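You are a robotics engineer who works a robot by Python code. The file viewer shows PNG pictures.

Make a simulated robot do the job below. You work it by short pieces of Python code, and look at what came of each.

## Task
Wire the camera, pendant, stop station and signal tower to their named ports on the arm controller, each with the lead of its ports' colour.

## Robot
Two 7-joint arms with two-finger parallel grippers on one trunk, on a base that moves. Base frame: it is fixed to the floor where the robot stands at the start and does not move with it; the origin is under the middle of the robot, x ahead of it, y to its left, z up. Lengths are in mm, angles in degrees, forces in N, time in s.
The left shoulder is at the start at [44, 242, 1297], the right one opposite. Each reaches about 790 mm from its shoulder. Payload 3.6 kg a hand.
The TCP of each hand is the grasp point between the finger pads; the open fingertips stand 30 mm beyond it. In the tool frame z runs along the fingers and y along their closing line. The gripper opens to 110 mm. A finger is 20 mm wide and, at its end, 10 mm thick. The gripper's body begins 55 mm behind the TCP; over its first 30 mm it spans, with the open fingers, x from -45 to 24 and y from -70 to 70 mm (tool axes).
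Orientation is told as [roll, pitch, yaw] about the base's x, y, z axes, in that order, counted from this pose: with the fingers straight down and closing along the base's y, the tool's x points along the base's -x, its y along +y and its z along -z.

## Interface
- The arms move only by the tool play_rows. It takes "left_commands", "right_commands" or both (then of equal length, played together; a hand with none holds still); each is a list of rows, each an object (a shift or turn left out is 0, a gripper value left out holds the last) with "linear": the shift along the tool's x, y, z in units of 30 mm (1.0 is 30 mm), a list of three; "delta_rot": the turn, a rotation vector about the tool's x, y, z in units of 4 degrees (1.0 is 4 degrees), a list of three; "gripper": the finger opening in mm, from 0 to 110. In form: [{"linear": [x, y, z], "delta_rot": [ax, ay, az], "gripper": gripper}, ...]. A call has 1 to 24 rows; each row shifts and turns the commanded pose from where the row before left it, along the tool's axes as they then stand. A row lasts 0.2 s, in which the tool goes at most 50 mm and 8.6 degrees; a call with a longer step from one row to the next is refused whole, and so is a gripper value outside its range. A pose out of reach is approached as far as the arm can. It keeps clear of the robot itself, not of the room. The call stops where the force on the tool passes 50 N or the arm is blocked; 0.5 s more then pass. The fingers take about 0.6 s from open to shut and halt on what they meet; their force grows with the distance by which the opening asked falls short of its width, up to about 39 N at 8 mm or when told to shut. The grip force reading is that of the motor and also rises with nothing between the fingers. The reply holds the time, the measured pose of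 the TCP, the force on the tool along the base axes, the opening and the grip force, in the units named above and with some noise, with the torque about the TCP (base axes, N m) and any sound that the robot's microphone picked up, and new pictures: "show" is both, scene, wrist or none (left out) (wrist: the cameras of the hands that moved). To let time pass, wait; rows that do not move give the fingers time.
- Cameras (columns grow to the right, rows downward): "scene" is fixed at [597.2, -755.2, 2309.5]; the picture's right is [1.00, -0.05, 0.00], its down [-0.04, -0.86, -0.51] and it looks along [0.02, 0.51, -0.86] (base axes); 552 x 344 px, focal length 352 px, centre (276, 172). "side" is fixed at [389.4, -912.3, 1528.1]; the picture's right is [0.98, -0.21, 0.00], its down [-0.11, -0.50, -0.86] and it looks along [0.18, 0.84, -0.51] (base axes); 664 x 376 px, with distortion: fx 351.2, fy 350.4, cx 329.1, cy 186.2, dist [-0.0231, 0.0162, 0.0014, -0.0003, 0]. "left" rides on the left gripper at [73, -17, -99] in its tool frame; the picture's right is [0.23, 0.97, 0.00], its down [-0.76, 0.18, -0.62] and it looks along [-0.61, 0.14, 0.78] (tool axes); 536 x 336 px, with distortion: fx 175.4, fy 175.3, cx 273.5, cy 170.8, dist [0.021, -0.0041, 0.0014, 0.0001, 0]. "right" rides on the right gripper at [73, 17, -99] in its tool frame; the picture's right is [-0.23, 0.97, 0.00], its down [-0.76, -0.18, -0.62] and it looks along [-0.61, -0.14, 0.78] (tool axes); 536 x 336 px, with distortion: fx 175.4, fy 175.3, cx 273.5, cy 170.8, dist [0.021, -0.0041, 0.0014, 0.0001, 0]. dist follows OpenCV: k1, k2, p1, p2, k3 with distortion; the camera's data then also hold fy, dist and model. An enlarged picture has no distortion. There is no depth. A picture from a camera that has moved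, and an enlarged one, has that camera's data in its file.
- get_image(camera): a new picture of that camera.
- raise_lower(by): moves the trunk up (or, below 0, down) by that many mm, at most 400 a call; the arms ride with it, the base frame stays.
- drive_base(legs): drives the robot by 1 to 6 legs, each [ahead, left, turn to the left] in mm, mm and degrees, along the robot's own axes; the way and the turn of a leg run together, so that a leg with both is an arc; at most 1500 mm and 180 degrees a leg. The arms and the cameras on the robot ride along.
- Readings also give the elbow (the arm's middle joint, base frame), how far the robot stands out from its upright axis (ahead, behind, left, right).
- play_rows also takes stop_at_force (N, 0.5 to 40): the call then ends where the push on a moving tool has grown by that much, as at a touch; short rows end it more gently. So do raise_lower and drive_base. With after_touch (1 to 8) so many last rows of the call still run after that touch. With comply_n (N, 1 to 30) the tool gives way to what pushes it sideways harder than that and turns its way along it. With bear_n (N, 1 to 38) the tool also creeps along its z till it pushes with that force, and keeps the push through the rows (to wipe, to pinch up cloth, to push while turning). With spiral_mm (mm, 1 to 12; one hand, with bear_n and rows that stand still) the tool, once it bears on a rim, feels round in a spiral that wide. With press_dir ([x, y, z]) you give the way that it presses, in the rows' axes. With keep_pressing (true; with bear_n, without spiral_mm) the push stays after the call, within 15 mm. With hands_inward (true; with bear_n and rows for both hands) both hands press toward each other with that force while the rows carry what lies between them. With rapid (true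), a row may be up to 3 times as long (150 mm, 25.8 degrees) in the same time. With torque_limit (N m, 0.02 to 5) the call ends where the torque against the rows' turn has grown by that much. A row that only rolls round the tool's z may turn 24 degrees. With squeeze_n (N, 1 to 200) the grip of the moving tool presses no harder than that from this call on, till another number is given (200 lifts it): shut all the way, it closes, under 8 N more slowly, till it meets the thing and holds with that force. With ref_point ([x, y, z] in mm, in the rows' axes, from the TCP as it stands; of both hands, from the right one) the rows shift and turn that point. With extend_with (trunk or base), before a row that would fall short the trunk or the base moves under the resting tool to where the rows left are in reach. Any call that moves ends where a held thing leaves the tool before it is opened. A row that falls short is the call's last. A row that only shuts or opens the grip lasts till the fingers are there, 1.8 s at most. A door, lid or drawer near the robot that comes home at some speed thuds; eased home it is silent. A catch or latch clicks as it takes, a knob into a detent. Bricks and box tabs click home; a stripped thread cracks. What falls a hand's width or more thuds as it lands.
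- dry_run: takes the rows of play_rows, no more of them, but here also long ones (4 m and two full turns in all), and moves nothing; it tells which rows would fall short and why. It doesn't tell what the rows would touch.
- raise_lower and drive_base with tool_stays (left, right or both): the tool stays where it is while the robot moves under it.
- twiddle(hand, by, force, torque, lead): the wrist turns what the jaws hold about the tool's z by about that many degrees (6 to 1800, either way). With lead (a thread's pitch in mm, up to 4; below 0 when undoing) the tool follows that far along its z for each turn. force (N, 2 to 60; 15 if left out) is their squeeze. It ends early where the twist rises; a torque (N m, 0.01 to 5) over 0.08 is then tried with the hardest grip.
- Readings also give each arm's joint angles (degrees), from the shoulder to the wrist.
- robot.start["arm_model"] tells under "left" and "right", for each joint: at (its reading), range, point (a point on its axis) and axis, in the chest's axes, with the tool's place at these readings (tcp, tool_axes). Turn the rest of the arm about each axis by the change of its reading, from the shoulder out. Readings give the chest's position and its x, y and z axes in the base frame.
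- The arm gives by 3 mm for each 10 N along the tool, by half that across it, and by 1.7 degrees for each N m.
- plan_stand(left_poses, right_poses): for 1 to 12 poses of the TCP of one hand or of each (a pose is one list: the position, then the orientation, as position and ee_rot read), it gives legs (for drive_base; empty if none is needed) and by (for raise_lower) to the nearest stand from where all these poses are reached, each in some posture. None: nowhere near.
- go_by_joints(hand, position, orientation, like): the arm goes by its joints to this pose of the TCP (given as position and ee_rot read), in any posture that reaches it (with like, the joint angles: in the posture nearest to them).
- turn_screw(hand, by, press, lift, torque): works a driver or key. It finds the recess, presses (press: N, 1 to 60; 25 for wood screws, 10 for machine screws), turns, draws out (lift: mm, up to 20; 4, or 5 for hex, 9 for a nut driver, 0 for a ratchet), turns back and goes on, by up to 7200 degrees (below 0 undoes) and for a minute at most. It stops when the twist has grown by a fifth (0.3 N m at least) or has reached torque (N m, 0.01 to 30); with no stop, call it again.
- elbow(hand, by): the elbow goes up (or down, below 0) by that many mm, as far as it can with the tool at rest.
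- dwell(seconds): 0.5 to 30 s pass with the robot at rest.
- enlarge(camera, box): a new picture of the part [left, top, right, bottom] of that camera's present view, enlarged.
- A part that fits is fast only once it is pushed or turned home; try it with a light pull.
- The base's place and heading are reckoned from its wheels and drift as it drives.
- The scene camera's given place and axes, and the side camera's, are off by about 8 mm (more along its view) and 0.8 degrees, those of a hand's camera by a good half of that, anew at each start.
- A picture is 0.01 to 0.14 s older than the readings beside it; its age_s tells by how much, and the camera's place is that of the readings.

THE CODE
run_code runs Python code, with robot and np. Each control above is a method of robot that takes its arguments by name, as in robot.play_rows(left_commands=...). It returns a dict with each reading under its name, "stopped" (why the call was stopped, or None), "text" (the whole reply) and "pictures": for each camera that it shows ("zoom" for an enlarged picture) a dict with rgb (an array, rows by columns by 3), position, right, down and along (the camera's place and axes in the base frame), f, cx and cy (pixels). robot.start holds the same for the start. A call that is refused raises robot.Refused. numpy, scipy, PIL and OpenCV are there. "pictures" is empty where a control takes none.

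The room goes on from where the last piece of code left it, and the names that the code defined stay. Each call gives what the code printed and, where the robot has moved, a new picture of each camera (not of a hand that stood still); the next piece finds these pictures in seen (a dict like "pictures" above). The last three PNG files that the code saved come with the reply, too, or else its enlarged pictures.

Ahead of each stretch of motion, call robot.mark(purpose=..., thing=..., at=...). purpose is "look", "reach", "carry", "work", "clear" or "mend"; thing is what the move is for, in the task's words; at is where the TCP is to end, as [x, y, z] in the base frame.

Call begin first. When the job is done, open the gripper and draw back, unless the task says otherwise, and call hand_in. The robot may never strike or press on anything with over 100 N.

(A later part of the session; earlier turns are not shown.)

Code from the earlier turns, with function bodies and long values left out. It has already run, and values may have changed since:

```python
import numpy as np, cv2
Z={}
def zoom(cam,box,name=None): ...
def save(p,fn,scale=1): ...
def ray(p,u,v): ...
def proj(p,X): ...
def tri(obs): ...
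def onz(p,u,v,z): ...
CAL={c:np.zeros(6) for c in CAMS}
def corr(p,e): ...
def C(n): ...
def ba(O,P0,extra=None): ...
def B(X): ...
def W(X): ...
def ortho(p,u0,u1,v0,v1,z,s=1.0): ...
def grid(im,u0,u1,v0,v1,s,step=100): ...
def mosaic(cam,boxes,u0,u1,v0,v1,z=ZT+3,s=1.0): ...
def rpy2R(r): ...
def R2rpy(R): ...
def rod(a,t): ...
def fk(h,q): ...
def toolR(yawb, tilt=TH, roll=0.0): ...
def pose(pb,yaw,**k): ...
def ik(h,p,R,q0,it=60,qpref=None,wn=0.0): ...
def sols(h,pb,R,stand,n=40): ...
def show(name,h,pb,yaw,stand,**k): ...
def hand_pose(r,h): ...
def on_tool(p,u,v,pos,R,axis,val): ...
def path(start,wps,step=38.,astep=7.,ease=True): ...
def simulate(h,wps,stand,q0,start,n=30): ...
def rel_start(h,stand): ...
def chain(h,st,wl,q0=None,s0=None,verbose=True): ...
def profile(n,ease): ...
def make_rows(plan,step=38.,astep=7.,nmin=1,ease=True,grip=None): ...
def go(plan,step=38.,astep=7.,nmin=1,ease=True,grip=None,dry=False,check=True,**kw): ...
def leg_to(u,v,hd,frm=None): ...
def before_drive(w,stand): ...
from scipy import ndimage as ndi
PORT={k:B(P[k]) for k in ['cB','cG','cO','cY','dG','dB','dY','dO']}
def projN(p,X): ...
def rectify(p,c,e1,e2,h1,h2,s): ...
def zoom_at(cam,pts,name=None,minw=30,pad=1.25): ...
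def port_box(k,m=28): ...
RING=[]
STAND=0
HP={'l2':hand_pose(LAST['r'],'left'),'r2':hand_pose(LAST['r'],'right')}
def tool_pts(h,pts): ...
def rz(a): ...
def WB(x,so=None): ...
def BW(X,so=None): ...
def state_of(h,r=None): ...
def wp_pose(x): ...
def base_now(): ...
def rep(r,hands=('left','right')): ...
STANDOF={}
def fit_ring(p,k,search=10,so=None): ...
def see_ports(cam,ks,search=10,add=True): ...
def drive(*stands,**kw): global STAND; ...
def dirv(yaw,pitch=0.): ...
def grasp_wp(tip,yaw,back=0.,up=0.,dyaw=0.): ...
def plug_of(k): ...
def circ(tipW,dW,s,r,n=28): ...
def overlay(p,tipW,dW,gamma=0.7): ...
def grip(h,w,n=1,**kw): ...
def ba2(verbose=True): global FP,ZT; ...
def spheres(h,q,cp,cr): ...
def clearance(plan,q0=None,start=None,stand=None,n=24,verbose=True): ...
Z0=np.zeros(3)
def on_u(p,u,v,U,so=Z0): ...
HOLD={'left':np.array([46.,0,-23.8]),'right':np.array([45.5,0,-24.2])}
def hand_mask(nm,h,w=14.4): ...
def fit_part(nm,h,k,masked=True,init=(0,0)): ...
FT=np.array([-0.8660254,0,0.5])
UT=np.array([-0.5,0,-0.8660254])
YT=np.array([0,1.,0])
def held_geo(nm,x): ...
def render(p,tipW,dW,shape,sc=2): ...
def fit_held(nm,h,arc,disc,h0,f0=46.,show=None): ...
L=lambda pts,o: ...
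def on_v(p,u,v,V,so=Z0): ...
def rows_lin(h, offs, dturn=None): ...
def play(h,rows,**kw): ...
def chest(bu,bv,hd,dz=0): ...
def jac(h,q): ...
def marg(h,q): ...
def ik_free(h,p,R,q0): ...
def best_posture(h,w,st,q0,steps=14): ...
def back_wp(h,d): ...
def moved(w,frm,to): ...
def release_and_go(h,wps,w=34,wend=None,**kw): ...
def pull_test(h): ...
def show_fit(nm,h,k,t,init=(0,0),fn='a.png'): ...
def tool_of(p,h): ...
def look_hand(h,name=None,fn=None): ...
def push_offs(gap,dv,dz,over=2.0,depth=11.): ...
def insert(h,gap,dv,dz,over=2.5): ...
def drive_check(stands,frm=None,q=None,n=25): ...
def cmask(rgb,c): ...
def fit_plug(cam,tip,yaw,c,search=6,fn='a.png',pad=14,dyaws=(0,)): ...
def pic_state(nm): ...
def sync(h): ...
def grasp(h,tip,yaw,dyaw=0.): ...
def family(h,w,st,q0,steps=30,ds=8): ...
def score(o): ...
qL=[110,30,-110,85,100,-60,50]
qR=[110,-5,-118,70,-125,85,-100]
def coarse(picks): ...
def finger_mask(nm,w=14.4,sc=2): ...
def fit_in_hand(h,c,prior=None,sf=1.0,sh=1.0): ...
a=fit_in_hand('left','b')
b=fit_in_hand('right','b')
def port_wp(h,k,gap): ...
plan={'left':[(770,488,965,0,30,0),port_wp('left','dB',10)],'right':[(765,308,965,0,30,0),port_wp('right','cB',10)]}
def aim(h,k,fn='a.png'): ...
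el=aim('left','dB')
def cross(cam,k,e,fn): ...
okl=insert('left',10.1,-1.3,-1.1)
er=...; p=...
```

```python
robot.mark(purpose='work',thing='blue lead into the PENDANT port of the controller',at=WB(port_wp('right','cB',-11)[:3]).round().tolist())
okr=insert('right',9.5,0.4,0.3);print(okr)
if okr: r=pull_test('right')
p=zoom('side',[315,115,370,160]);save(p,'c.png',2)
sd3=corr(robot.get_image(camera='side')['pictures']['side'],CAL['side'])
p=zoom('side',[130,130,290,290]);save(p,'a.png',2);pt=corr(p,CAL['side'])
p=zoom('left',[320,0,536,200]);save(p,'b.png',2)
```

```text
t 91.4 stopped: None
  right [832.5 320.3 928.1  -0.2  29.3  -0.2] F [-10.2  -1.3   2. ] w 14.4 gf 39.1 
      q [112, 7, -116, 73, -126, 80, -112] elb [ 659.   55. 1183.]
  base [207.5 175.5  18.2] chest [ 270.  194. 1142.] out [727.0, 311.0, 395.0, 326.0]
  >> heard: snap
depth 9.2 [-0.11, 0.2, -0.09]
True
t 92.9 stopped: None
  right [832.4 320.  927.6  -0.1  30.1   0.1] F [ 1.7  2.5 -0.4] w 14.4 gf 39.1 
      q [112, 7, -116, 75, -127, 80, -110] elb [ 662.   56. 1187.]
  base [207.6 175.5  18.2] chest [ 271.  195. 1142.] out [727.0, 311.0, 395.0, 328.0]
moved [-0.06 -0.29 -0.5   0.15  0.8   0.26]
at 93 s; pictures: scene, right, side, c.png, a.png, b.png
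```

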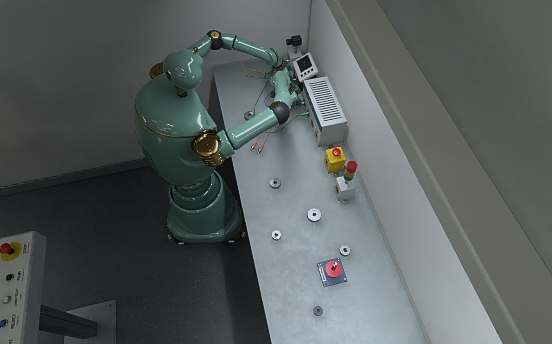

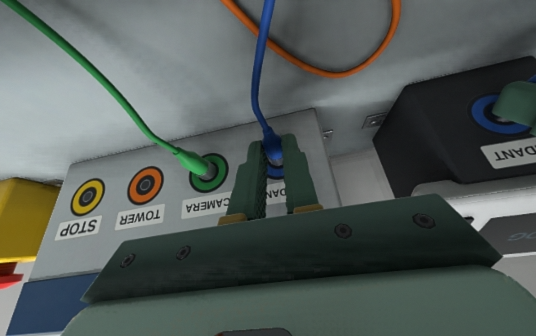

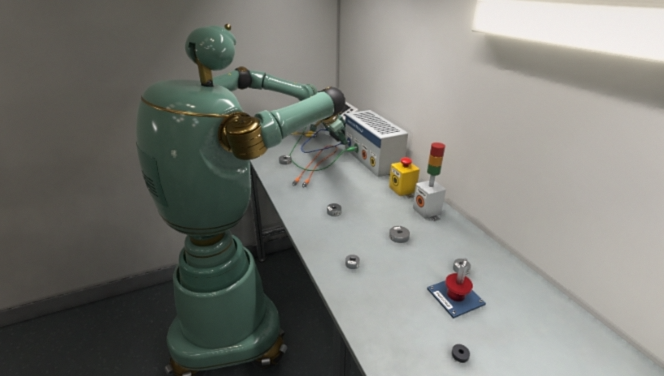

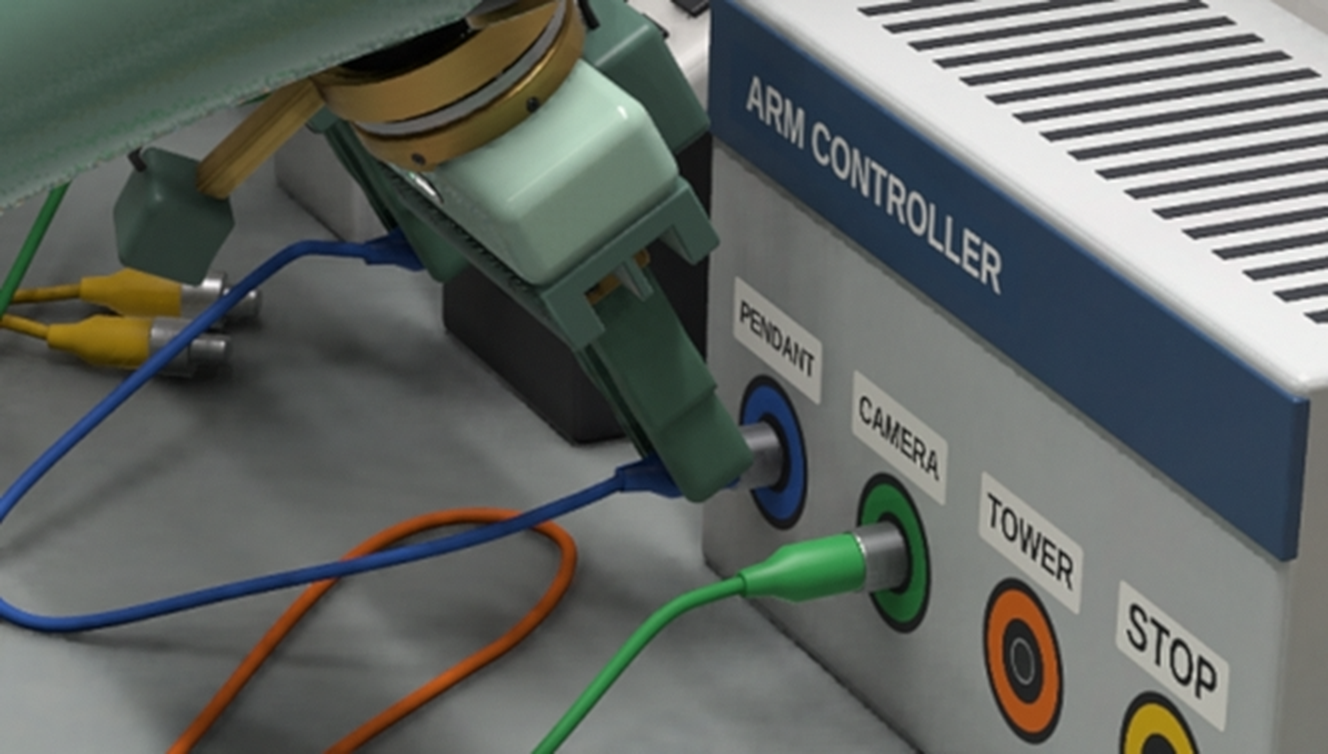

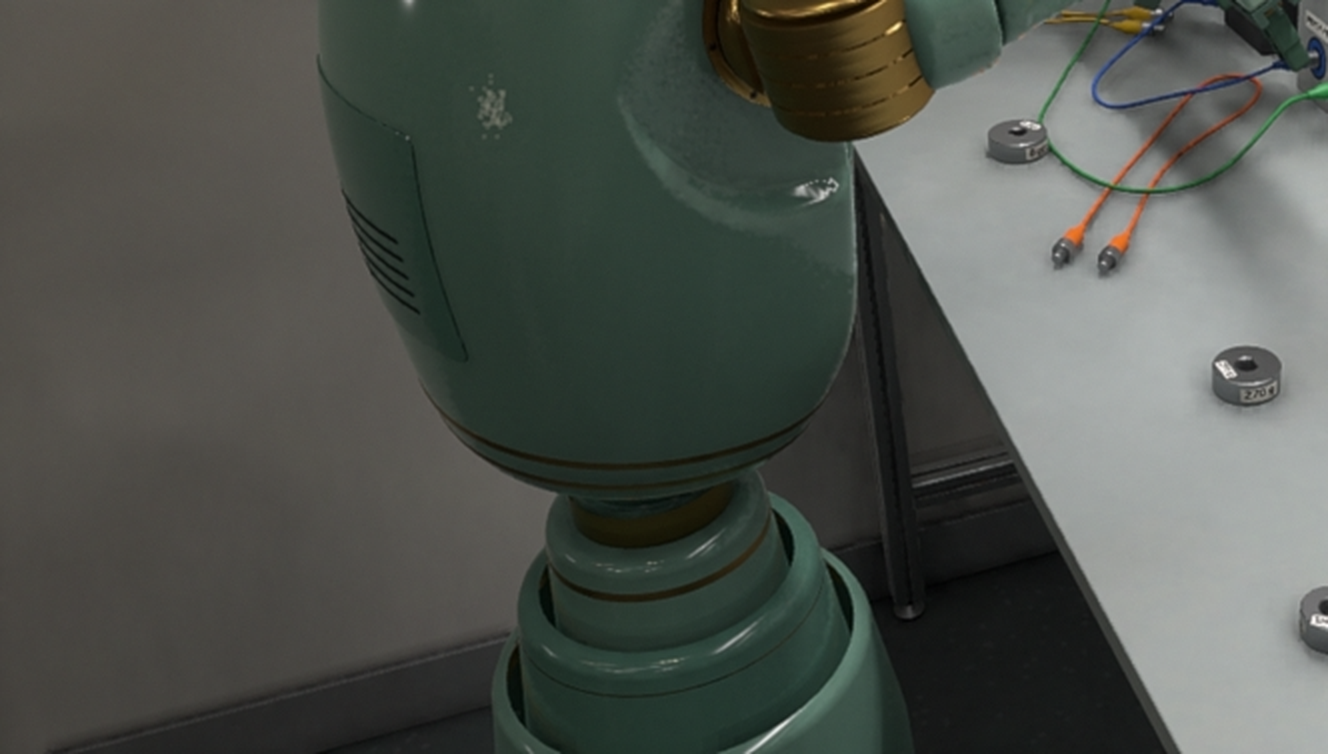

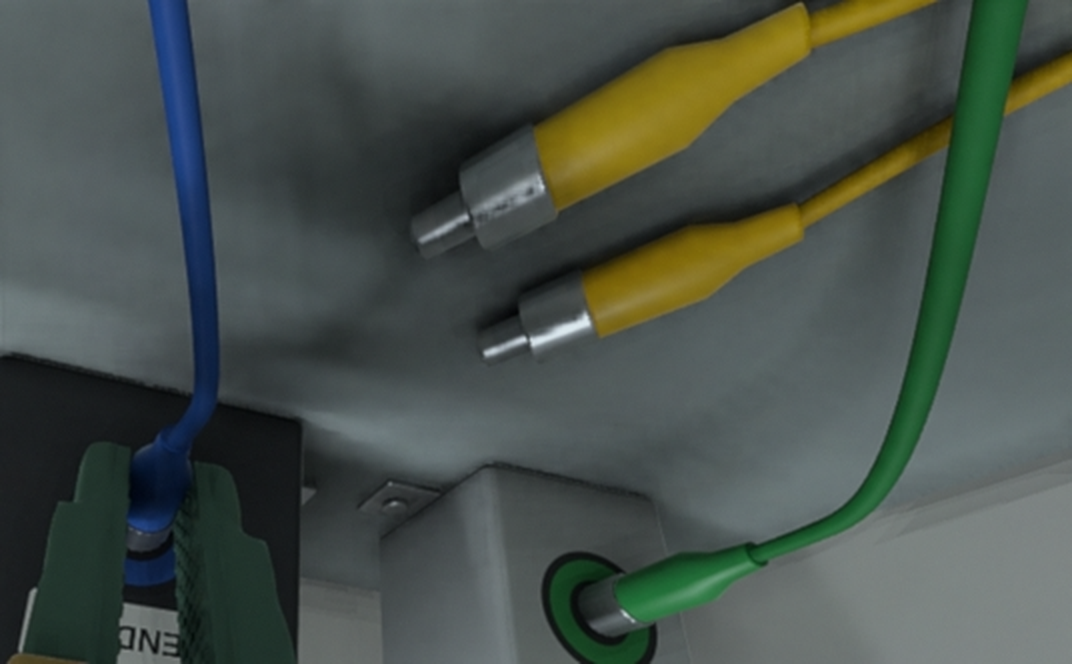

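```python
for u,v in[(853,160),(857,250),(855,310),(840,370),(815,415)]: print(on_v(pt,u/2,v/2,150))
Y1=fit_plug('left',*plug_of('y1'),'y',fn='a.png');Y2=fit_plug('left',*plug_of('y2'),'y',fn=None)
# green cable in 3D: left camera against the side camera
pl_=corr(p,CAL['left'])
s4=corr(zoom('side',[280,100,345,160]),CAL['side']);save(s4,'b.png',2)
mk=cmask(s4['rgb'],'g')
for u,v in[(770,548),(850,515),(900,440),(945,290),(975,150),(1000,10)]:
    o,d=ray(pl_,u/2,v/2);ts=np.arange(90,240,0.5);X=BW(o+ts[:,None]*d);uv=projN(s4,WB(X,Z0))
    m=ndi.map_coordinates(mk,[uv[:,1]-.5,uv[:,0]-.5],order=1)
    print((u,v),X[m>0.6].mean(0) if (m>0.6).any() else None)
```

```text
[392.12 150.   967.25]
[386.73 150.   890.22]
[379.34 150.   837.11]
[361.47 150.   784.66]
[336.93 150.   747.3 ]
left plug tip [822.35 570.55 857.8 ] yaw -33.1 shift [ 0.69  1.65 -1.41] cover 0.99
left plug tip [799.33 537.85 857.8 ] yaw -34.5 shift [0.63 1.79 2.4 ] cover 1.00
(770, 548) None
(850, 515) None
(900, 440) None
(945, 290) [770.91 617.5  875.22]
(975, 150) [756.41 600.44 867.7 ]
(1000, 10) [744.66 583.59 865.02]
at 93 s; pictures: a.png, b.png
```

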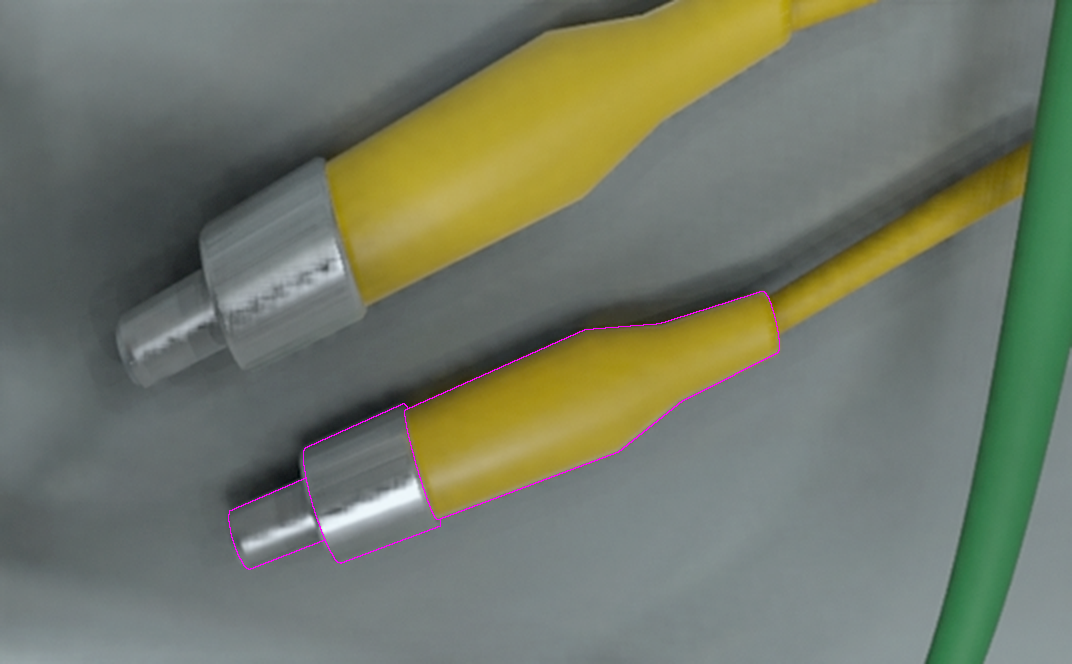

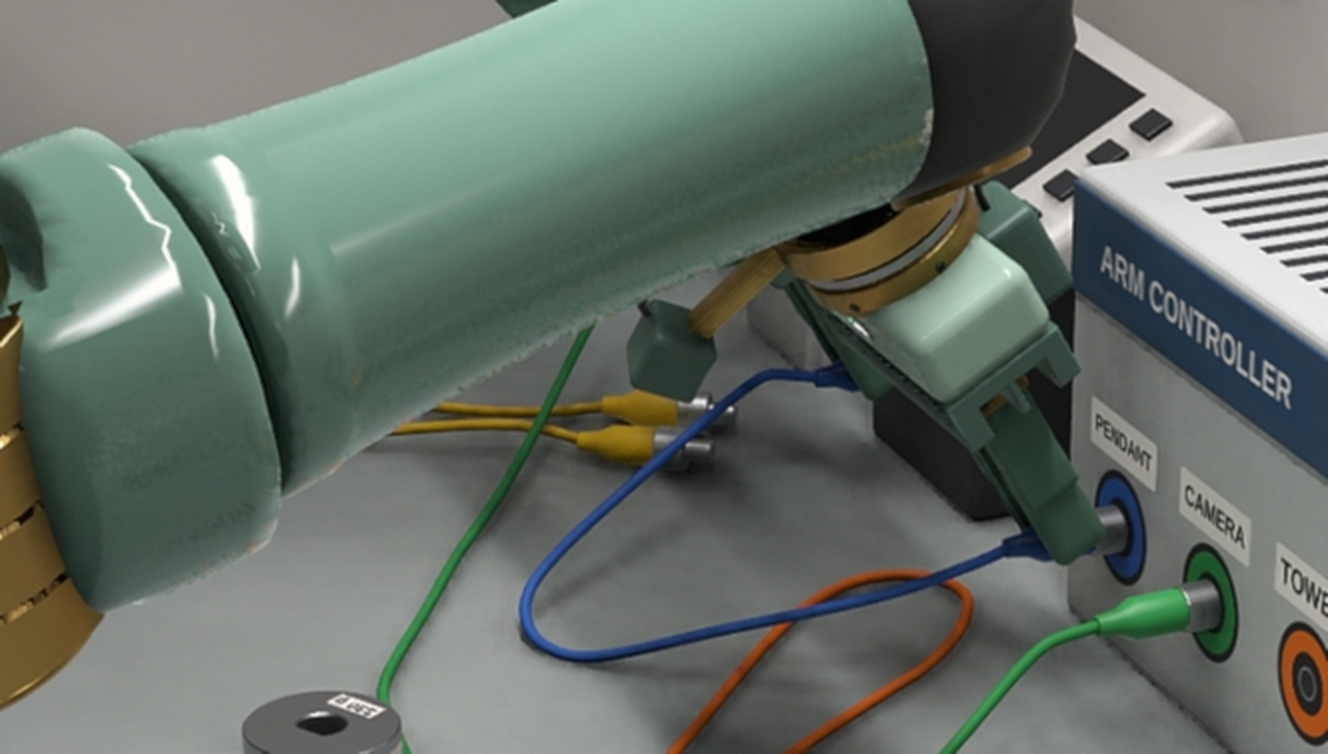

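```python
CP=np.array([65.,0,1143.])
def lst(h,w,st,q0,k=2):
    f=sorted(family(h,w,st,q0),key=lambda o:o[3][2])
    for o in f[::k]: print('     mar %d wall %d bench %d'%o[:3],np.round(o[3]).astype(int).tolist(),np.round(o[4]))
for st in[(225,245,38),(225,265,34)]:
    print(st,'right y2');f=family('right',grasp_wp(*Y2),st,qR);o=max(f,key=score);print('    ',round(o[0]),np.round(o[3]),np.round(o[4]))
    print(st,'left y1');lst('left',grasp_wp(*Y1),st,qL,3)
    print(st,'left wait');lst('left',(720,600,1190,0,30,0),st,qL,3)
```

```text
(225, 245, 38) right y2
     18 [  97.   -5. -107.   47. -144.  114.  -92.] [ 650.  338. 1113.]
(225, 245, 38) left y1
     mar 3 wall 59 bench 61 [101, -9, -127, 34, 160, -56, -31] [ 427.  617. 1126.]
     mar 16 wall 59 bench 61 [97, -7, -113, 34, 143, -60, -26] [ 423.  624. 1112.]
     mar 17 wall 59 bench 61 [93, -6, -97, 34, 127, -65, -21] [ 420.  627. 1095.]
     mar 17 wall 59 bench 61 [90, -6, -86, 34, 117, -69, -19] [ 418.  626. 1084.]
     mar 16 wall 59 bench 61 [85, -7, -69, 34, 102, -76, -16] [ 417.  620. 1066.]
     mar 13 wall 59 bench 61 [80, -9, -52, 34, 87, -82, -16] [ 417.  609. 1051.]
     mar 10 wall 59 bench 61 [77, -13, -35, 34, 73, -88, -17] [ 420.  594. 1040.]
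     mar 5 wall 59 bench 61 [74, -18, -18, 34, 58, -93, -20] [ 424.  576. 1034.]
     mar 0 wall 59 bench 61 [73, -23, 0, 34, 43, -95, -24] [ 429.  559. 1034.]
(225, 245, 38) left wait
     mar 1 wall 85 bench 231 [147, 0, -130, 64, 162, -65, 24] [ 336.  612. 1353.]
     mar 15 wall 57 bench 231 [140, 5, -117, 64, 148, -72, 34] [ 339.  639. 1331.]
     mar 27 wall 36 bench 231 [133, 7, -102, 64, 136, -81, 42] [ 347.  661. 1302.]
     mar 30 wall 26 bench 231 [127, 8, -92, 64, 129, -89, 46] [ 354.  671. 1280.]
     mar 30 wall 19 bench 231 [119, 7, -77, 64, 120, -101, 52] [ 369.  677. 1244.]
     mar 27 wall 24 bench 231 [111, 4, -61, 64, 112, -114, 57] [ 386.  672. 1209.]
     mar 21 wall 41 bench 231 [103, -1, -46, 64, 105, -127, 62] [ 404.  656. 1176.]
     mar 14 wall 68 bench 231 [98, -9, -31, 64, 97, -141, 65] [ 422.  628. 1150.]
     mar 5 wall 98 bench 225 [94, -17, -15, 64, 89, -154, 66] [ 438.  591. 1133.]
(225, 265, 34) right y2
     16 [  97.   -7. -106.   47. -144.  114.  -92.] [ 644.  338. 1112.]
(225, 265, 34) left y1
     mar 5 wall 40 bench 61 [108, -3, -133, 50, 159, -45, -28] [ 437.  657. 1158.]
     mar 22 wall 27 bench 61 [103, 1, -120, 50, 142, -49, -20] [ 431.  670. 1139.]
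     mar 26 wall 18 bench 61 [97, 3, -106, 50, 127, -56, -13] [ 424.  678. 1114.]
     mar 27 wall 16 bench 61 [93, 4, -95, 50, 117, -62, -9] [ 421.  680. 1095.]
     mar 26 wall 21 bench 61 [86, 4, -79, 50, 105, -71, -6] [ 417.  676. 1066.]
     mar 24 wall 34 bench 61 [79, 1, -62, 50, 92, -81, -4] [ 415.  662. 1037.]
     mar 19 wall 57 bench 61 [73, -3, -45, 50, 80, -90, -5] [ 417.  640. 1014.]
     mar 13 wall 59 bench 61 [68, -9, -28, 50, 68, -98, -8] [421. 611. 998.]
     mar 6 wall 59 bench 61 [66, -16, -12, 50, 54, -103, -12] [428. 580. 993.]
(225, 265, 34) left wait
     mar 0 wall 72 bench 231 [152, 3, -135, 72, 164, -60, 26] [ 337.  624. 1372.]
     mar 14 wall 41 bench 231 [146, 8, -123, 72, 150, -67, 36] [ 341.  656. 1351.]
     mar 26 wall 14 bench 231 [138, 11, -109, 72, 138, -77, 45] [ 349.  682. 1322.]
     mar 32 wall 1 bench 231 [132, 13, -99, 72, 131, -84, 50] [ 357.  696. 1299.]
     mar 36 wall -10 bench 231 [123, 13, -84, 72, 123, -96, 57] [ 373.  707. 1262.]
     mar 33 wall -10 bench 231 [114, 11, -69, 72, 117, -110, 63] [ 390.  707. 1223.]
     mar 29 wall 1 bench 231 [106, 6, -54, 72, 111, -124, 68] [ 410.  695. 1186.]
     mar 23 wall 25 bench 231 [99, 0, -40, 72, 107, -140, 73] [ 429.  672. 1154.]
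     mar 7 wall 57 bench 222 [94, -8, -26, 72, 105, -156, 79] [ 446.  639. 1130.]
at 93 s; pictures: none, as the robot has not moved
```

```python
SE=(225,250,37)
RDY={'left':(738,590,1180,0,30,0),'right':(720,420,1010,-10,30,0)}
planR={'left':[back_wp('left',45),(795,450,1075,-5,30,0),before_drive(RDY['left'],SE)],'right':[back_wp('right',45),before_drive(RDY['right'],SE)]};print(planR)
q=clearance(planR);drive_check([SE],q=q)
q=clearance({'right':[(735,530,965,-25,30,0),grasp_wp(*Y2,back=20,up=22)]},q0=q,stand=SE)
q=clearance({'right':[grasp_wp(*Y2)]},q0=q,stand=SE)
q1=clearance({'right':[(762,555,920,-30,30,0),(735,455,960,15,30,0)],'left':[(750,605,1130,-10,30,0),grasp_wp(*Y1,back=30,up=35)]},q0=q,stand=SE)
q1=clearance({'right':[(762,555,920,-30,30,0),(735,455,960,15,30,0)]},q0=q,stand=SE)
q1=clearance({'left':[grasp_wp(*Y1,back=30,up=35)]},q0=q1,stand=SE)
for dy in(0,30,60):
    q2=clearance({'left':[grasp_wp(Y1[0],Y1[1]+dy)]},q0=q1,stand=SE)
SF=(225,15,0)
CAR={'left':(760,125,1095,0,30,0),'right':(745,-75,1095,0,30,0)}
print({h:np.round(moved(CAR[h],SF,SE)) for h in CAR})
```

```text
{'left': [(np.float64(813.2872293881774), np.float64(493.90741431433855), np.float64(963.27), np.float64(-0.11044980181564779), 30, 0), (795, 450, 1075, -5, 30, 0), (np.float64(802.8385101027109), np.float64(331.94602277635437), 1180, np.float64(-18.811054096362188), 30, 0)], 'right': [(np.float64(809.9198680814926), np.float64(320.0249334639527), np.float64(966.57), np.float64(-0.06090298453103726), 30, 0), (np.float64(730.9837273576978), np.float64(176.83029115422983), 1010, np.float64(-28.811054096362188), 30, 0)]}
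ok True margin {'left': 29, 'right': 29} {'arms': (52, 0.33), 'l-pend': (8, 0.0), 'r-ctl': (11, 0.0)} {'left': [129, 6, -97, 62, 131, -85, 46], 'right': [131, 25, -118, 113, -126, 104, -83]}
base u 209 225 {'l-wall': 35}
ok True margin {'right': 14} {'arms': (28, 0.46), 'l-wall': (35, 0.0)} {'right': [108, -9, -121, 49, -121, 108, -88]}
ok True margin {'right': 14} {'arms': (40, 0.0), 'l-wall': (35, 0.0), 'r-bench': (62, 1.0)} {'right': [103, -8, -122, 47, -123, 104, -86]}
ok True margin {'right': 15, 'left': 26} {'arms': (-8, 0.46), 'l-wall': (12, 0.54), 'r-bench': (62, 0.0)} {'right': [124, 26, -121, 112, -133, 86, -94], 'left': [97, 3, -91, 50, 121, -71, -8]}
ok True margin {'right': 15} {'arms': (36, 0.33), 'l-wall': (35, 0.0), 'r-bench': (62, 0.0)} {'right': [124, 26, -121, 112, -133, 86, -94]}
ok True margin {'left': 26} {'arms': (69, 0.83), 'l-wall': (5, 0.58)} {'left': [97, 3, -90, 50, 121, -71, -8]}
ok True margin {'left': 20} {'arms': (76, 0.0), 'l-wall': (24, 0.0), 'l-pend': (64, 1.0), 'l-cam': (63, 1.0), 'l-bench': (62, 1.0)} {'left': [91, -3, -91, 39, 119, -66, -16]}
ok True margin {'left': 23} {'arms': (32, 1.0), 'l-wall': (21, 0.25), 'l-pend': (68, 1.0), 'l-bench': (62, 1.0)} {'left': [99, 0, -107, 60, 99, -54, 40]}
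ok True margin {'left': 11} {'arms': (-37, 1.0), 'l-wall': (20, 0.17), 'l-pend': (63, 1.0), 'l-bench': (62, 1.0)} {'left': [103, -12, -117, 56, 96, -63, 85]}
{'left': array([ 586.,  660., 1095.,   37.,   30.,    0.]), 'right': array([ 694.,  491., 1095.,   37.,   30.,    0.])}
at 93 s; pictures: none, as the robot has not moved
```

```python
O1=plug_of('o1');O2=plug_of('o2');print(O1,O2)
HOLD={'left':np.array([45.5,0,-24.]),'right':np.array([45.5,0,-24.])}
res=[]
for hd in(-12,-4,4,12):
    for u in(190,228):
        for v in(20,70,120,170):
            st=(u,v,hd);row=[]
            for h,w,q0 in(('left',port_wp('left','cY',-11),[105,0,-105,65,110,-65,70]),('right',port_wp('right','dY',-11),[110,15,-116,80,-128,80,-115]),('left',grasp_wp(*O2),[95,25,-90,95,110,-80,-30]),('right',grasp_wp(*O1),[115,-5,-125,85,-110,125,-20]),('right',port_wp('right','dO',-11),[110,30,-116,80,-120,70,-130])):
                f=family(h,w,st,q0,steps=12);row.append(round(max([o[0] for o in f],default=-99)))
            res.append((min(row),st,row))
for x in sorted(res,key=lambda x:-x[0])[:10]: print(x)
```

```text
(array([541.05, 129.44, 858.04]), -131.86103185963336) (array([571.21, 102.8 , 858.06]), -131.34289984026358)
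(21, (228, 120, 4), [25, 28, 39, 21, 28])
(21, (228, 70, 12), [21, 25, 37, 22, 27])
(20, (228, 170, -4), [28, 33, 36, 20, 21])
(20, (190, 120, 4), [20, 32, 40, 20, 25])
(16, (190, 170, -4), [25, 33, 44, 18, 16])
(15, (228, 170, 4), [15, 29, 38, 30, 21])
(15, (190, 70, 12), [15, 28, 36, 22, 31])
(12, (190, 20, 12), [23, 29, 32, 12, 29])
(12, (228, 20, 12), [29, 27, 34, 12, 26])
(11, (228, 70, 4), [33, 29, 35, 11, 30])
at 93 s; pictures: none, as the robot has not moved
```

```python
SE=(225,245,37.5);SF=(226,100,7)
RDY={'left':(750,590,1195,0,30,0),'right':(720,420,1010,-10,30,0)}
planR={'left':[back_wp('left',45),(797,450,1080,-5,30,0),before_drive(RDY['left'],SE)],'right':[back_wp('right',45),before_drive(RDY['right'],SE)]};print(planR)
q=clearance(planR);drive_check([SE],q=q)
q=clearance({'right':[(738,525,955,-22,30,0),grasp_wp(*Y2,back=20,up=18)]},q0=q,stand=SE)
q=clearance({'right':[grasp_wp(*Y2)]},q0=q,stand=SE)
q1=clearance({'right':[(764,556,918,-30,30,0),(730,450,955,10,30,0)]},q0=q,stand=SE)
q1=clearance({'left':[(790,592,1080,-12,30,0),grasp_wp(*Y1,back=10,up=50,dyaw=10)]},q0=q1,stand=SE)
q2=clearance({'left':[grasp_wp(Y1[0],Y1[1]+10)]},q0=q1,stand=SE)
CAR={'left':(745,515,1090,20,30,0),'right':(765,325,1090,25,30,0)}
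q3=clearance({'left':[(785,585,920,-18,30,0),(765,515,985,0,30,0),CAR['left']],'right':[(740,400,965,12,30,0),(755,335,1010,18,30,0),CAR['right']]},q0=q2,stand=SE)
drive_check([SF],frm=SE,q=q3);print({h:np.round(moved(CAR[h],SE,SF)) for h in CAR})
q4=clearance({'left':[(790,108,965,0,30,0),port_wp('left','cY',10)],'right':[(780,-60,965,0,30,0),port_wp('right','dY',10)]},q0=q3,stand=SF)
```

```text
{'left': [(np.float64(813.2872293881774), np.float64(493.90741431433855), np.float64(963.27), np.float64(-0.11044980181564779), 30, 0), (797, 450, 1080, -5, 30, 0), (np.float64(817.159210090622), np.float64(327.49608513118824), 1195, np.float64(-19.311054096362188), 30, 0)], 'right': [(np.float64(809.9198680814926), np.float64(320.0249334639527), np.float64(966.57), np.float64(-0.06090298453103726), 30, 0), (np.float64(732.6286944041801), np.float64(176.98166084639024), 1010, np.float64(-29.311054096362188), 30, 0)]}
ok True margin {'left': 24, 'right': 29} {'arms': (53, 0.33), 'l-pend': (8, 0.0), 'r-ctl': (11, 0.0)} {'left': [129, 1, -95, 53, 133, -88, 42], 'right': [131, 25, -118, 113, -126, 104, -83]}
base u 209 225 {'l-wall': 58}
ok True margin {'right': 14} {'arms': (53, 0.42), 'l-wall': (58, 0.0)} {'right': [107, -9, -121, 47, -122, 108, -88]}
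ok True margin {'right': 14} {'arms': (62, 0.0), 'l-wall': (58, 0.0), 'r-bench': (62, 1.0)} {'right': [103, -9, -122, 45, -123, 104, -87]}
ok True margin {'right': 14} {'arms': (55, 0.38), 'l-wall': (58, 0.0), 'r-bench': (62, 0.0)} {'right': [123, 25, -121, 112, -133, 89, -90]}
ok True margin {'left': 20} {'arms': (64, 0.96), 'l-wall': (33, 1.0), 'l-pend': (57, 0.58), 'l-cam': (63, 0.88), 'l-lens': (55, 0.58)} {'left': [99, 2, -96, 52, 117, -65, 4]}
ok True margin {'left': 23} {'arms': (64, 0.25), 'l-wall': (33, 0.0), 'l-pend': (66, 1.0), 'l-cam': (68, 1.0), 'l-bench': (62, 1.0)} {'left': [94, 0, -98, 48, 113, -59, 0]}
ok True margin {'left': 18, 'right': 13} {'arms': (70, 0.5), 'l-wall': (42, 0.25), 'l-pend': (60, 0.17), 'l-cam': (64, 0.12), 'l-bench': (62, 0.0)} {'left': [129, -5, -109, 71, 120, -75, 80], 'right': [151, 55, -124, 127, -120, 90, -127]}
base u 226 235 {'l-wall': 97, 'l-ctl': 56, 'l-pend': 71, 'r-ctl': 84}
{'left': array([ 811.,   69., 1090.,  -10.,   30.,    0.]), 'right': array([ 732., -105., 1090.,   -6.,   30.,    0.])}
ok True margin {'left': 18, 'right': 17} {'arms': (51, 1.0), 'l-ctl': (31, 1.0), 'r-stop': (31, 1.0)} {'left': [118, -5, -124, 79, 99, -61, 100], 'right': [121, 41, -126, 111, -135, 68, -112]}
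at 93 s; pictures: none, as the robot has not moved
```

```python
def release_both(plan,w=30,**kw):
    rows,n=make_rows(plan,**kw)
    d=robot.dry_run(**{k:v[:24] for k,v in rows.items()})
    if any('short' in k for k in d if k!='text'): print(d['text']);return None
    rows={k:[{'gripper':w}]+v for k,v in rows.items()}
    for i in range(0,n+1,24):
        r=robot.play_rows(**{k:v[i:i+24] for k,v in rows.items()})
        if r['stopped']: break
    rep(r,list(plan));return r
robot.mark(purpose='clear',thing='blue plugs',at=WB(planR['right'][-1][:3]).round().tolist())
r=release_both(planR,w=30,step=32)
if r and not r['stopped']:
    drive_check([SE])
    robot.mark(purpose='reach',thing='yellow lead',at=WB(grasp_wp(*Y2)[:3]).round().tolist())
    r=drive(SE)
```

```text
t 96.6 stopped: None
  left [ 814.5  329.8 1196.   -19.1   29.9   -0.3] F [-0.5 -0.5  0.3] w 30.5 gf 0.1 
      q [130, 2, -96, 54, 134, -88, 42] elb [ 480.  496. 1285.]
  right [ 730.3  178.3 1009.6  -29.2   30.2   -0.2] F [-0.5  0.1 -0.5] w 30.2 gf 0.1 
      q [132, 24, -118, 113, -125, 104, -82] elb [ 643.  -47. 1277.]
  base [207.6 175.5  18.2] chest [ 271.  196. 1140.] out [662.0, 311.0, 299.0, 415.0]
base u 209 225 {'l-wall': 58}
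legs [[48.1, 53.6, 19.31]]
t 98.6 stopped: None
  left [ 748.7  587.9 1194.1   -0.1   30.1   -0.2] F [ 0.7 -0.   0.9] w 30.5 gf 0.0 
      q [130, 2, -96, 54, 134, -88, 42] elb [ 377.  637. 1285.]
  right [ 718.1  417.5 1010.3  -10.3   30.    -0.2] F [-0.2 -0.2  0.1] w 30.2 gf 0.0 
      q [132, 24, -118, 113, -125, 104, -82] elb [ 707.  177. 1277.]
  base [217.5 244.7  37.3] chest [ 278.  285. 1139.] out [662.0, 315.0, 299.0, 416.0]
at 99 s; pictures: scene, right, left, side
```

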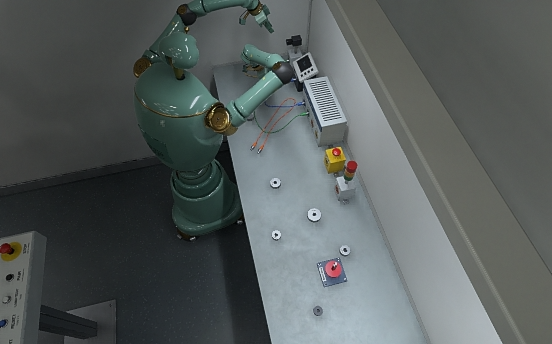

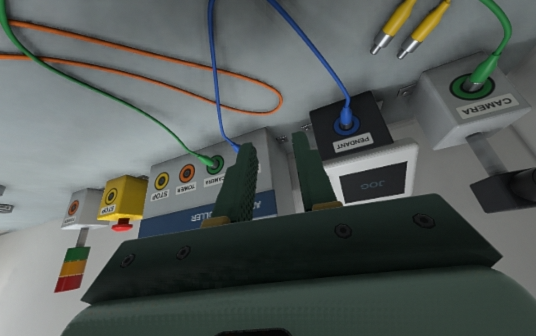

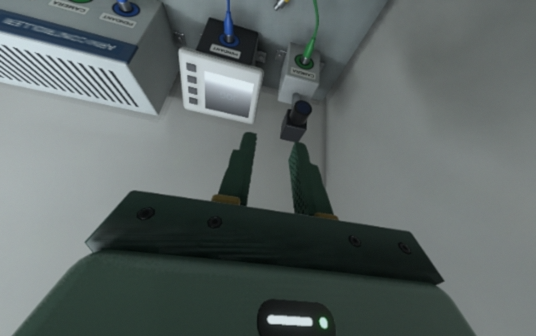

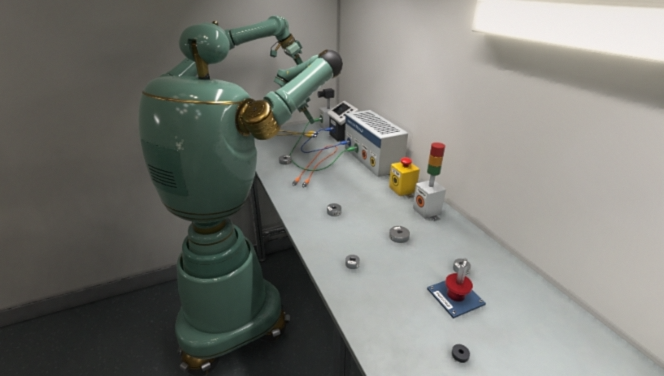

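```python
v=see_ports('right',['dB','dG','cO','cY'],search=8);v2=see_ports('left',['dB','dG'],search=8);v3=see_ports('right',['dY','dO'],search=10);save(np.concatenate([v,np.concatenate([v2,v3],1)],0),'a.png')
ba2(verbose=False)
print(base_now(),state_of('left'),state_of('right'))
Y2=fit_plug('right',*Y2,'y',fn=None);Y1=fit_plug('right',*Y1,'y',fn=None)
plan={'right':[(738,525,955,-22,30,0),grasp_wp(*Y2,back=20,up=18)]}
q=clearance(plan);q=clearance({'right':[grasp_wp(*Y2)]},q0=q)
q1=clearance({'right':[(764,556,918,-30,30,0),(730,450,955,10,30,0)]},q0=q)
q1=clearance({'left':[(790,592,1080,-12,30,0),grasp_wp(*Y1,back=10,up=50,dyaw=10)]},q0=q1)
q2=clearance({'left':[grasp_wp(*Y1)]},q0=q1)
go({'right':plan['right']+[grasp_wp(*Y2)]},dry=True)
```

```text
right dB seen minus map [  0.    -0.46 -12.68] radii [8.75, 10.5, 11.5, 13.5, 14.75]
right dG seen minus map [-0.   -5.22  1.32] radii [8.25, 10.75, 17.75, 20.75]
right cO seen minus map [-0.   -4.83 -0.63] radii [5.0, 5.75, 11.0, 18.0, 21.0]
right cY seen minus map [-0.   -5.56 -0.78] radii [5.0, 5.75, 11.0, 18.0, 21.25]
left dB seen minus map [ 0.   -3.3   1.32] radii [3.25, 7.25, 8.25, 11.0, 18.0]
left dG seen minus map [-0.   -3.16  2.38] radii [2.75, 6.5, 8.25, 10.75, 17.75, 21.0]
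right dY seen minus map [-0.   -8.8  -1.47] radii [4.75, 6.0, 11.0, 18.25, 21.25]
right dO seen minus map [-0.    5.05  1.83] radii [2.75, 10.75]
rms 2.39 table 849.6 +- 0.4 port z 900.0 fp [ 0.8   9.68 29.23]
stand 4 [ 12.72 -13.67  -0.34] +- [1.23 1.15 0.15]
outliers [('right_dB_93', 'dB', [-4.3, 50.0]), ('right_dG_94', 'dG', [0.3, -9.6]), ('right_cY_96', 'cY', [3.0, 0.7]), ('right_dY_99', 'dY', [15.7, 0.9]), ('right_dO_100', 'dO', [-22.3, -3.4])]
[217.25 250.62  37.19] [ 749.02  592.85 1194.1    -0.21   30.1    -0.17] [ 718.1   422.51 1010.3   -10.41   30.     -0.17]
right plug tip [801.06 538.16 857.83] yaw -35.2 shift [ 1.25  1.63 -0.7 ] cover 1.00
right plug tip [824.17 570.63 857.83] yaw -34.0 shift [ 1.48  1.55 -0.85] cover 1.00
ok True margin {'right': 14} {'arms': (50, 0.42), 'l-wall': (51, 0.0)} {'right': [109, -9, -122, 48, -120, 108, -88]}
ok True margin {'right': 14} {'arms': (57, 0.0), 'l-wall': (51, 0.0), 'r-bench': (62, 1.0)} {'right': [104, -8, -123, 46, -122, 104, -86]}
ok True margin {'right': 15} {'arms': (53, 0.33), 'l-wall': (51, 0.0), 'r-bench': (62, 0.0)} {'right': [125, 25, -121, 113, -132, 89, -90]}
ok True margin {'left': 21} {'arms': (66, 0.92), 'l-wall': (26, 1.0), 'l-pend': (57, 0.58), 'l-cam': (62, 0.88), 'l-lens': (55, 0.54)} {'left': [101, 2, -96, 52, 118, -65, 4]}
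ok True margin {'left': 20} {'arms': (67, 0.0), 'l-wall': (26, 0.0), 'l-pend': (62, 1.0), 'l-cam': (61, 1.0), 'l-bench': (62, 1.0), 'l-lens': (69, 0.29)} {'left': [92, -3, -92, 37, 121, -67, -18]}
rows 8 dry: every row is in reach
at 99 s; pictures: scene, side, a.png
```

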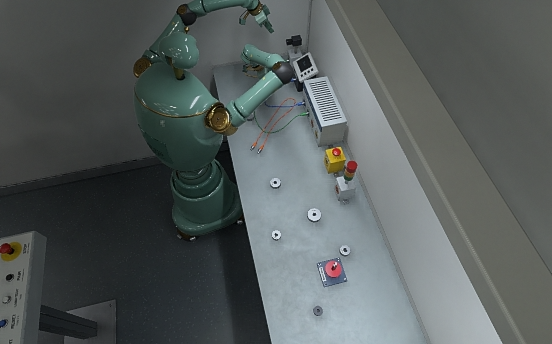

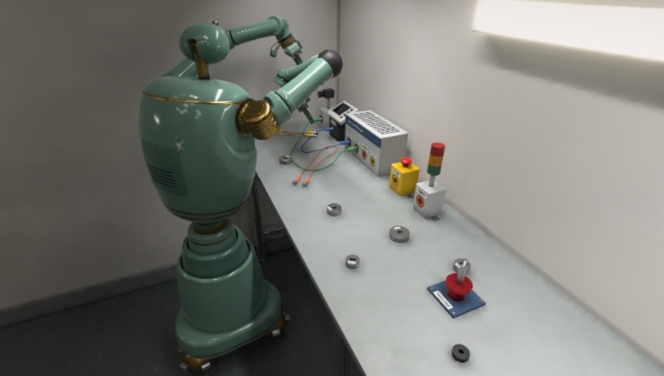

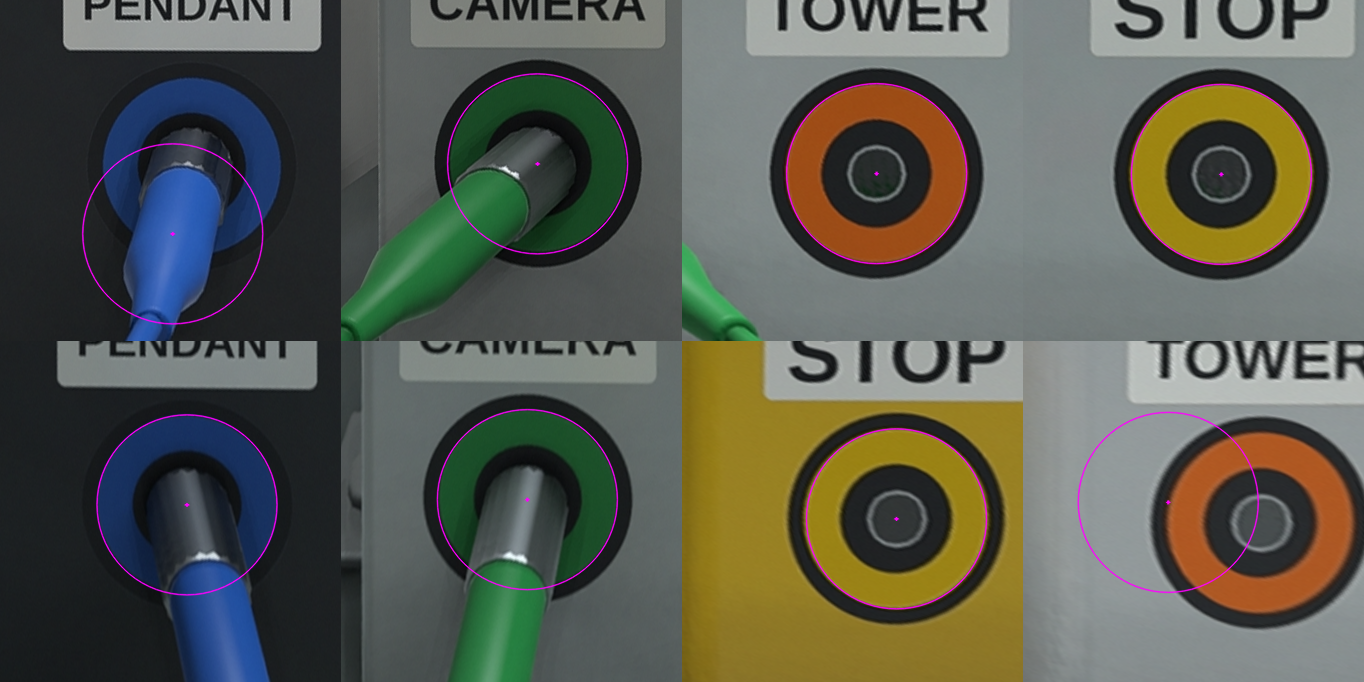

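```python
RING[:]=[x for x in RING if x[0] not in('right_dB_93','right_dO_100')]
ba2(verbose=False)
Y2=fit_plug('right',*Y2,'y',fn=None);Y1=fit_plug('right',*Y1,'y',fn=None)
sync('right');HG=32.4
plan={'right':[(738,525,955,-22,30,0),grasp_wp(*Y2,back=16,up=20)]}
r=go(plan,step=28,grip={'right':31})
Y2=fit_plug('right',*Y2,'y')
```

```text
rms 0.38 table 849.6 +- 0.4 port z 900.1 fp [ 0.81  9.69 29.09]
stand 4 [ 11.55 -11.93  -0.75] +- [1.21 1.17 0.15]
outliers []
right plug tip [799.62 536.49 857.84] yaw -35.0 shift [-0.22 -2.33  0.23] cover 1.00
right plug tip [822.52 569.35 857.84] yaw -33.4 shift [-0.65 -2.33  0.61] cover 1.00
rows 8
t 100.8 stopped: None
  right [754.5 567.6 918.  -35.2  30.1   0. ] F [-0.5 -0.3  1.1] w 30.2 gf 0.2 
      q [107, -9, -123, 47, -120, 106, -88] elb [ 632.  348. 1163.]
  base [218.1 244.5  37.6] chest [ 274.  284. 1146.] out [671.0, 315.0, 300.0, 303.0]
right plug tip [799.47 536.2  857.84] yaw -34.8 shift [ 0.05 -0.42  0.18] cover 1.00
at 101 s; pictures: scene, right, side, a.png
```

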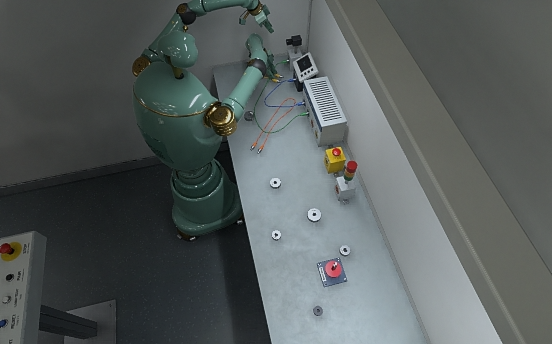

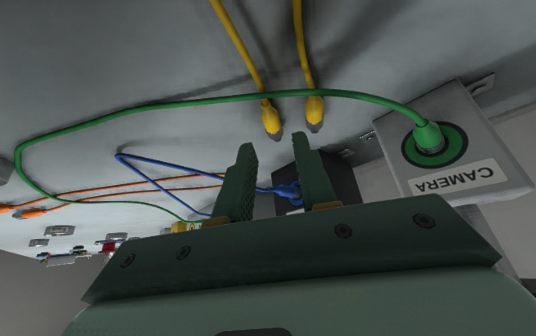

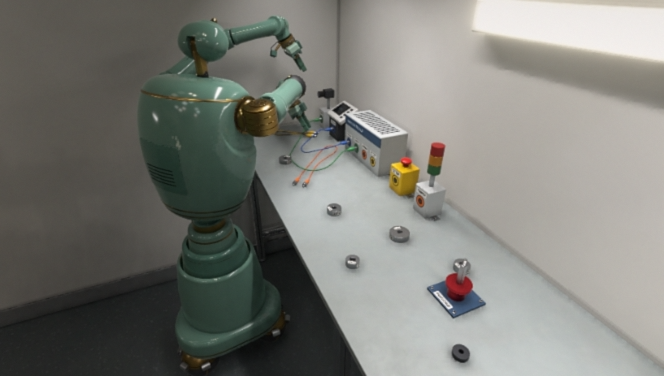

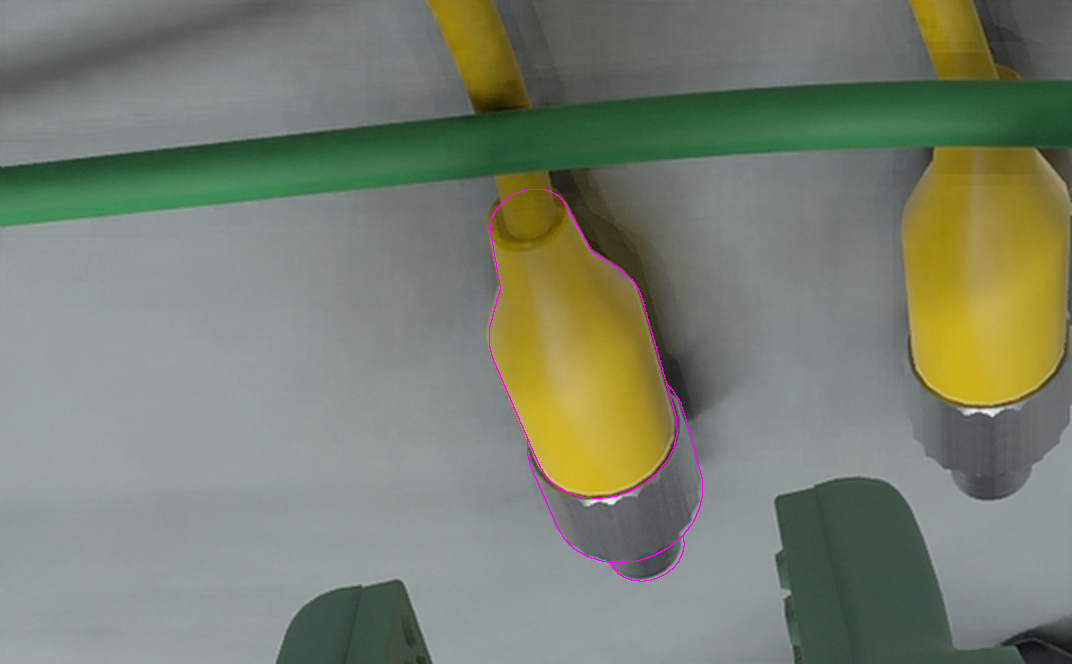

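```python
HG=32.3
r=grasp('right',*Y2)
b=fit_in_hand('right','y');save(b[1],'a.png')
```

```text
t 102.2 stopped: None
  right [762.2 562.9 882.2 -34.6  30.1   0.1] F [-0.2 -0.4  0.6] w 30.2 gf 0.0 
      q [103, -9, -124, 45, -121, 103, -86] elb [ 635.  346. 1143.]
  base [218.1 244.6  37.6] chest [ 274.  284. 1146.] out [674.0, 315.0, 300.0, 303.0]
off aim [-0.36  0.5  -0.99  0.12  0.1  -0.  ]
t 102.7 stopped: None
  right [762.  562.2 881.7 -34.8  30.1  -0.2] F [-0.2  0.1 -0.4] w 14.2 gf 39.2 
      q [103, -9, -124, 45, -121, 103, -86] elb [ 636.  346. 1140.]
  base [218.1 244.6  37.6] chest [ 274.  284. 1146.] out [674.0, 315.0, 300.0, 303.0]
expected hold [ 46.46   0.   -23.35]
right arc score 9.9 hold [ 45.98  -0.28 -24.36] prior [ 46.46   0.   -23.35]
at 103 s; pictures: scene, right, side, a.png
```

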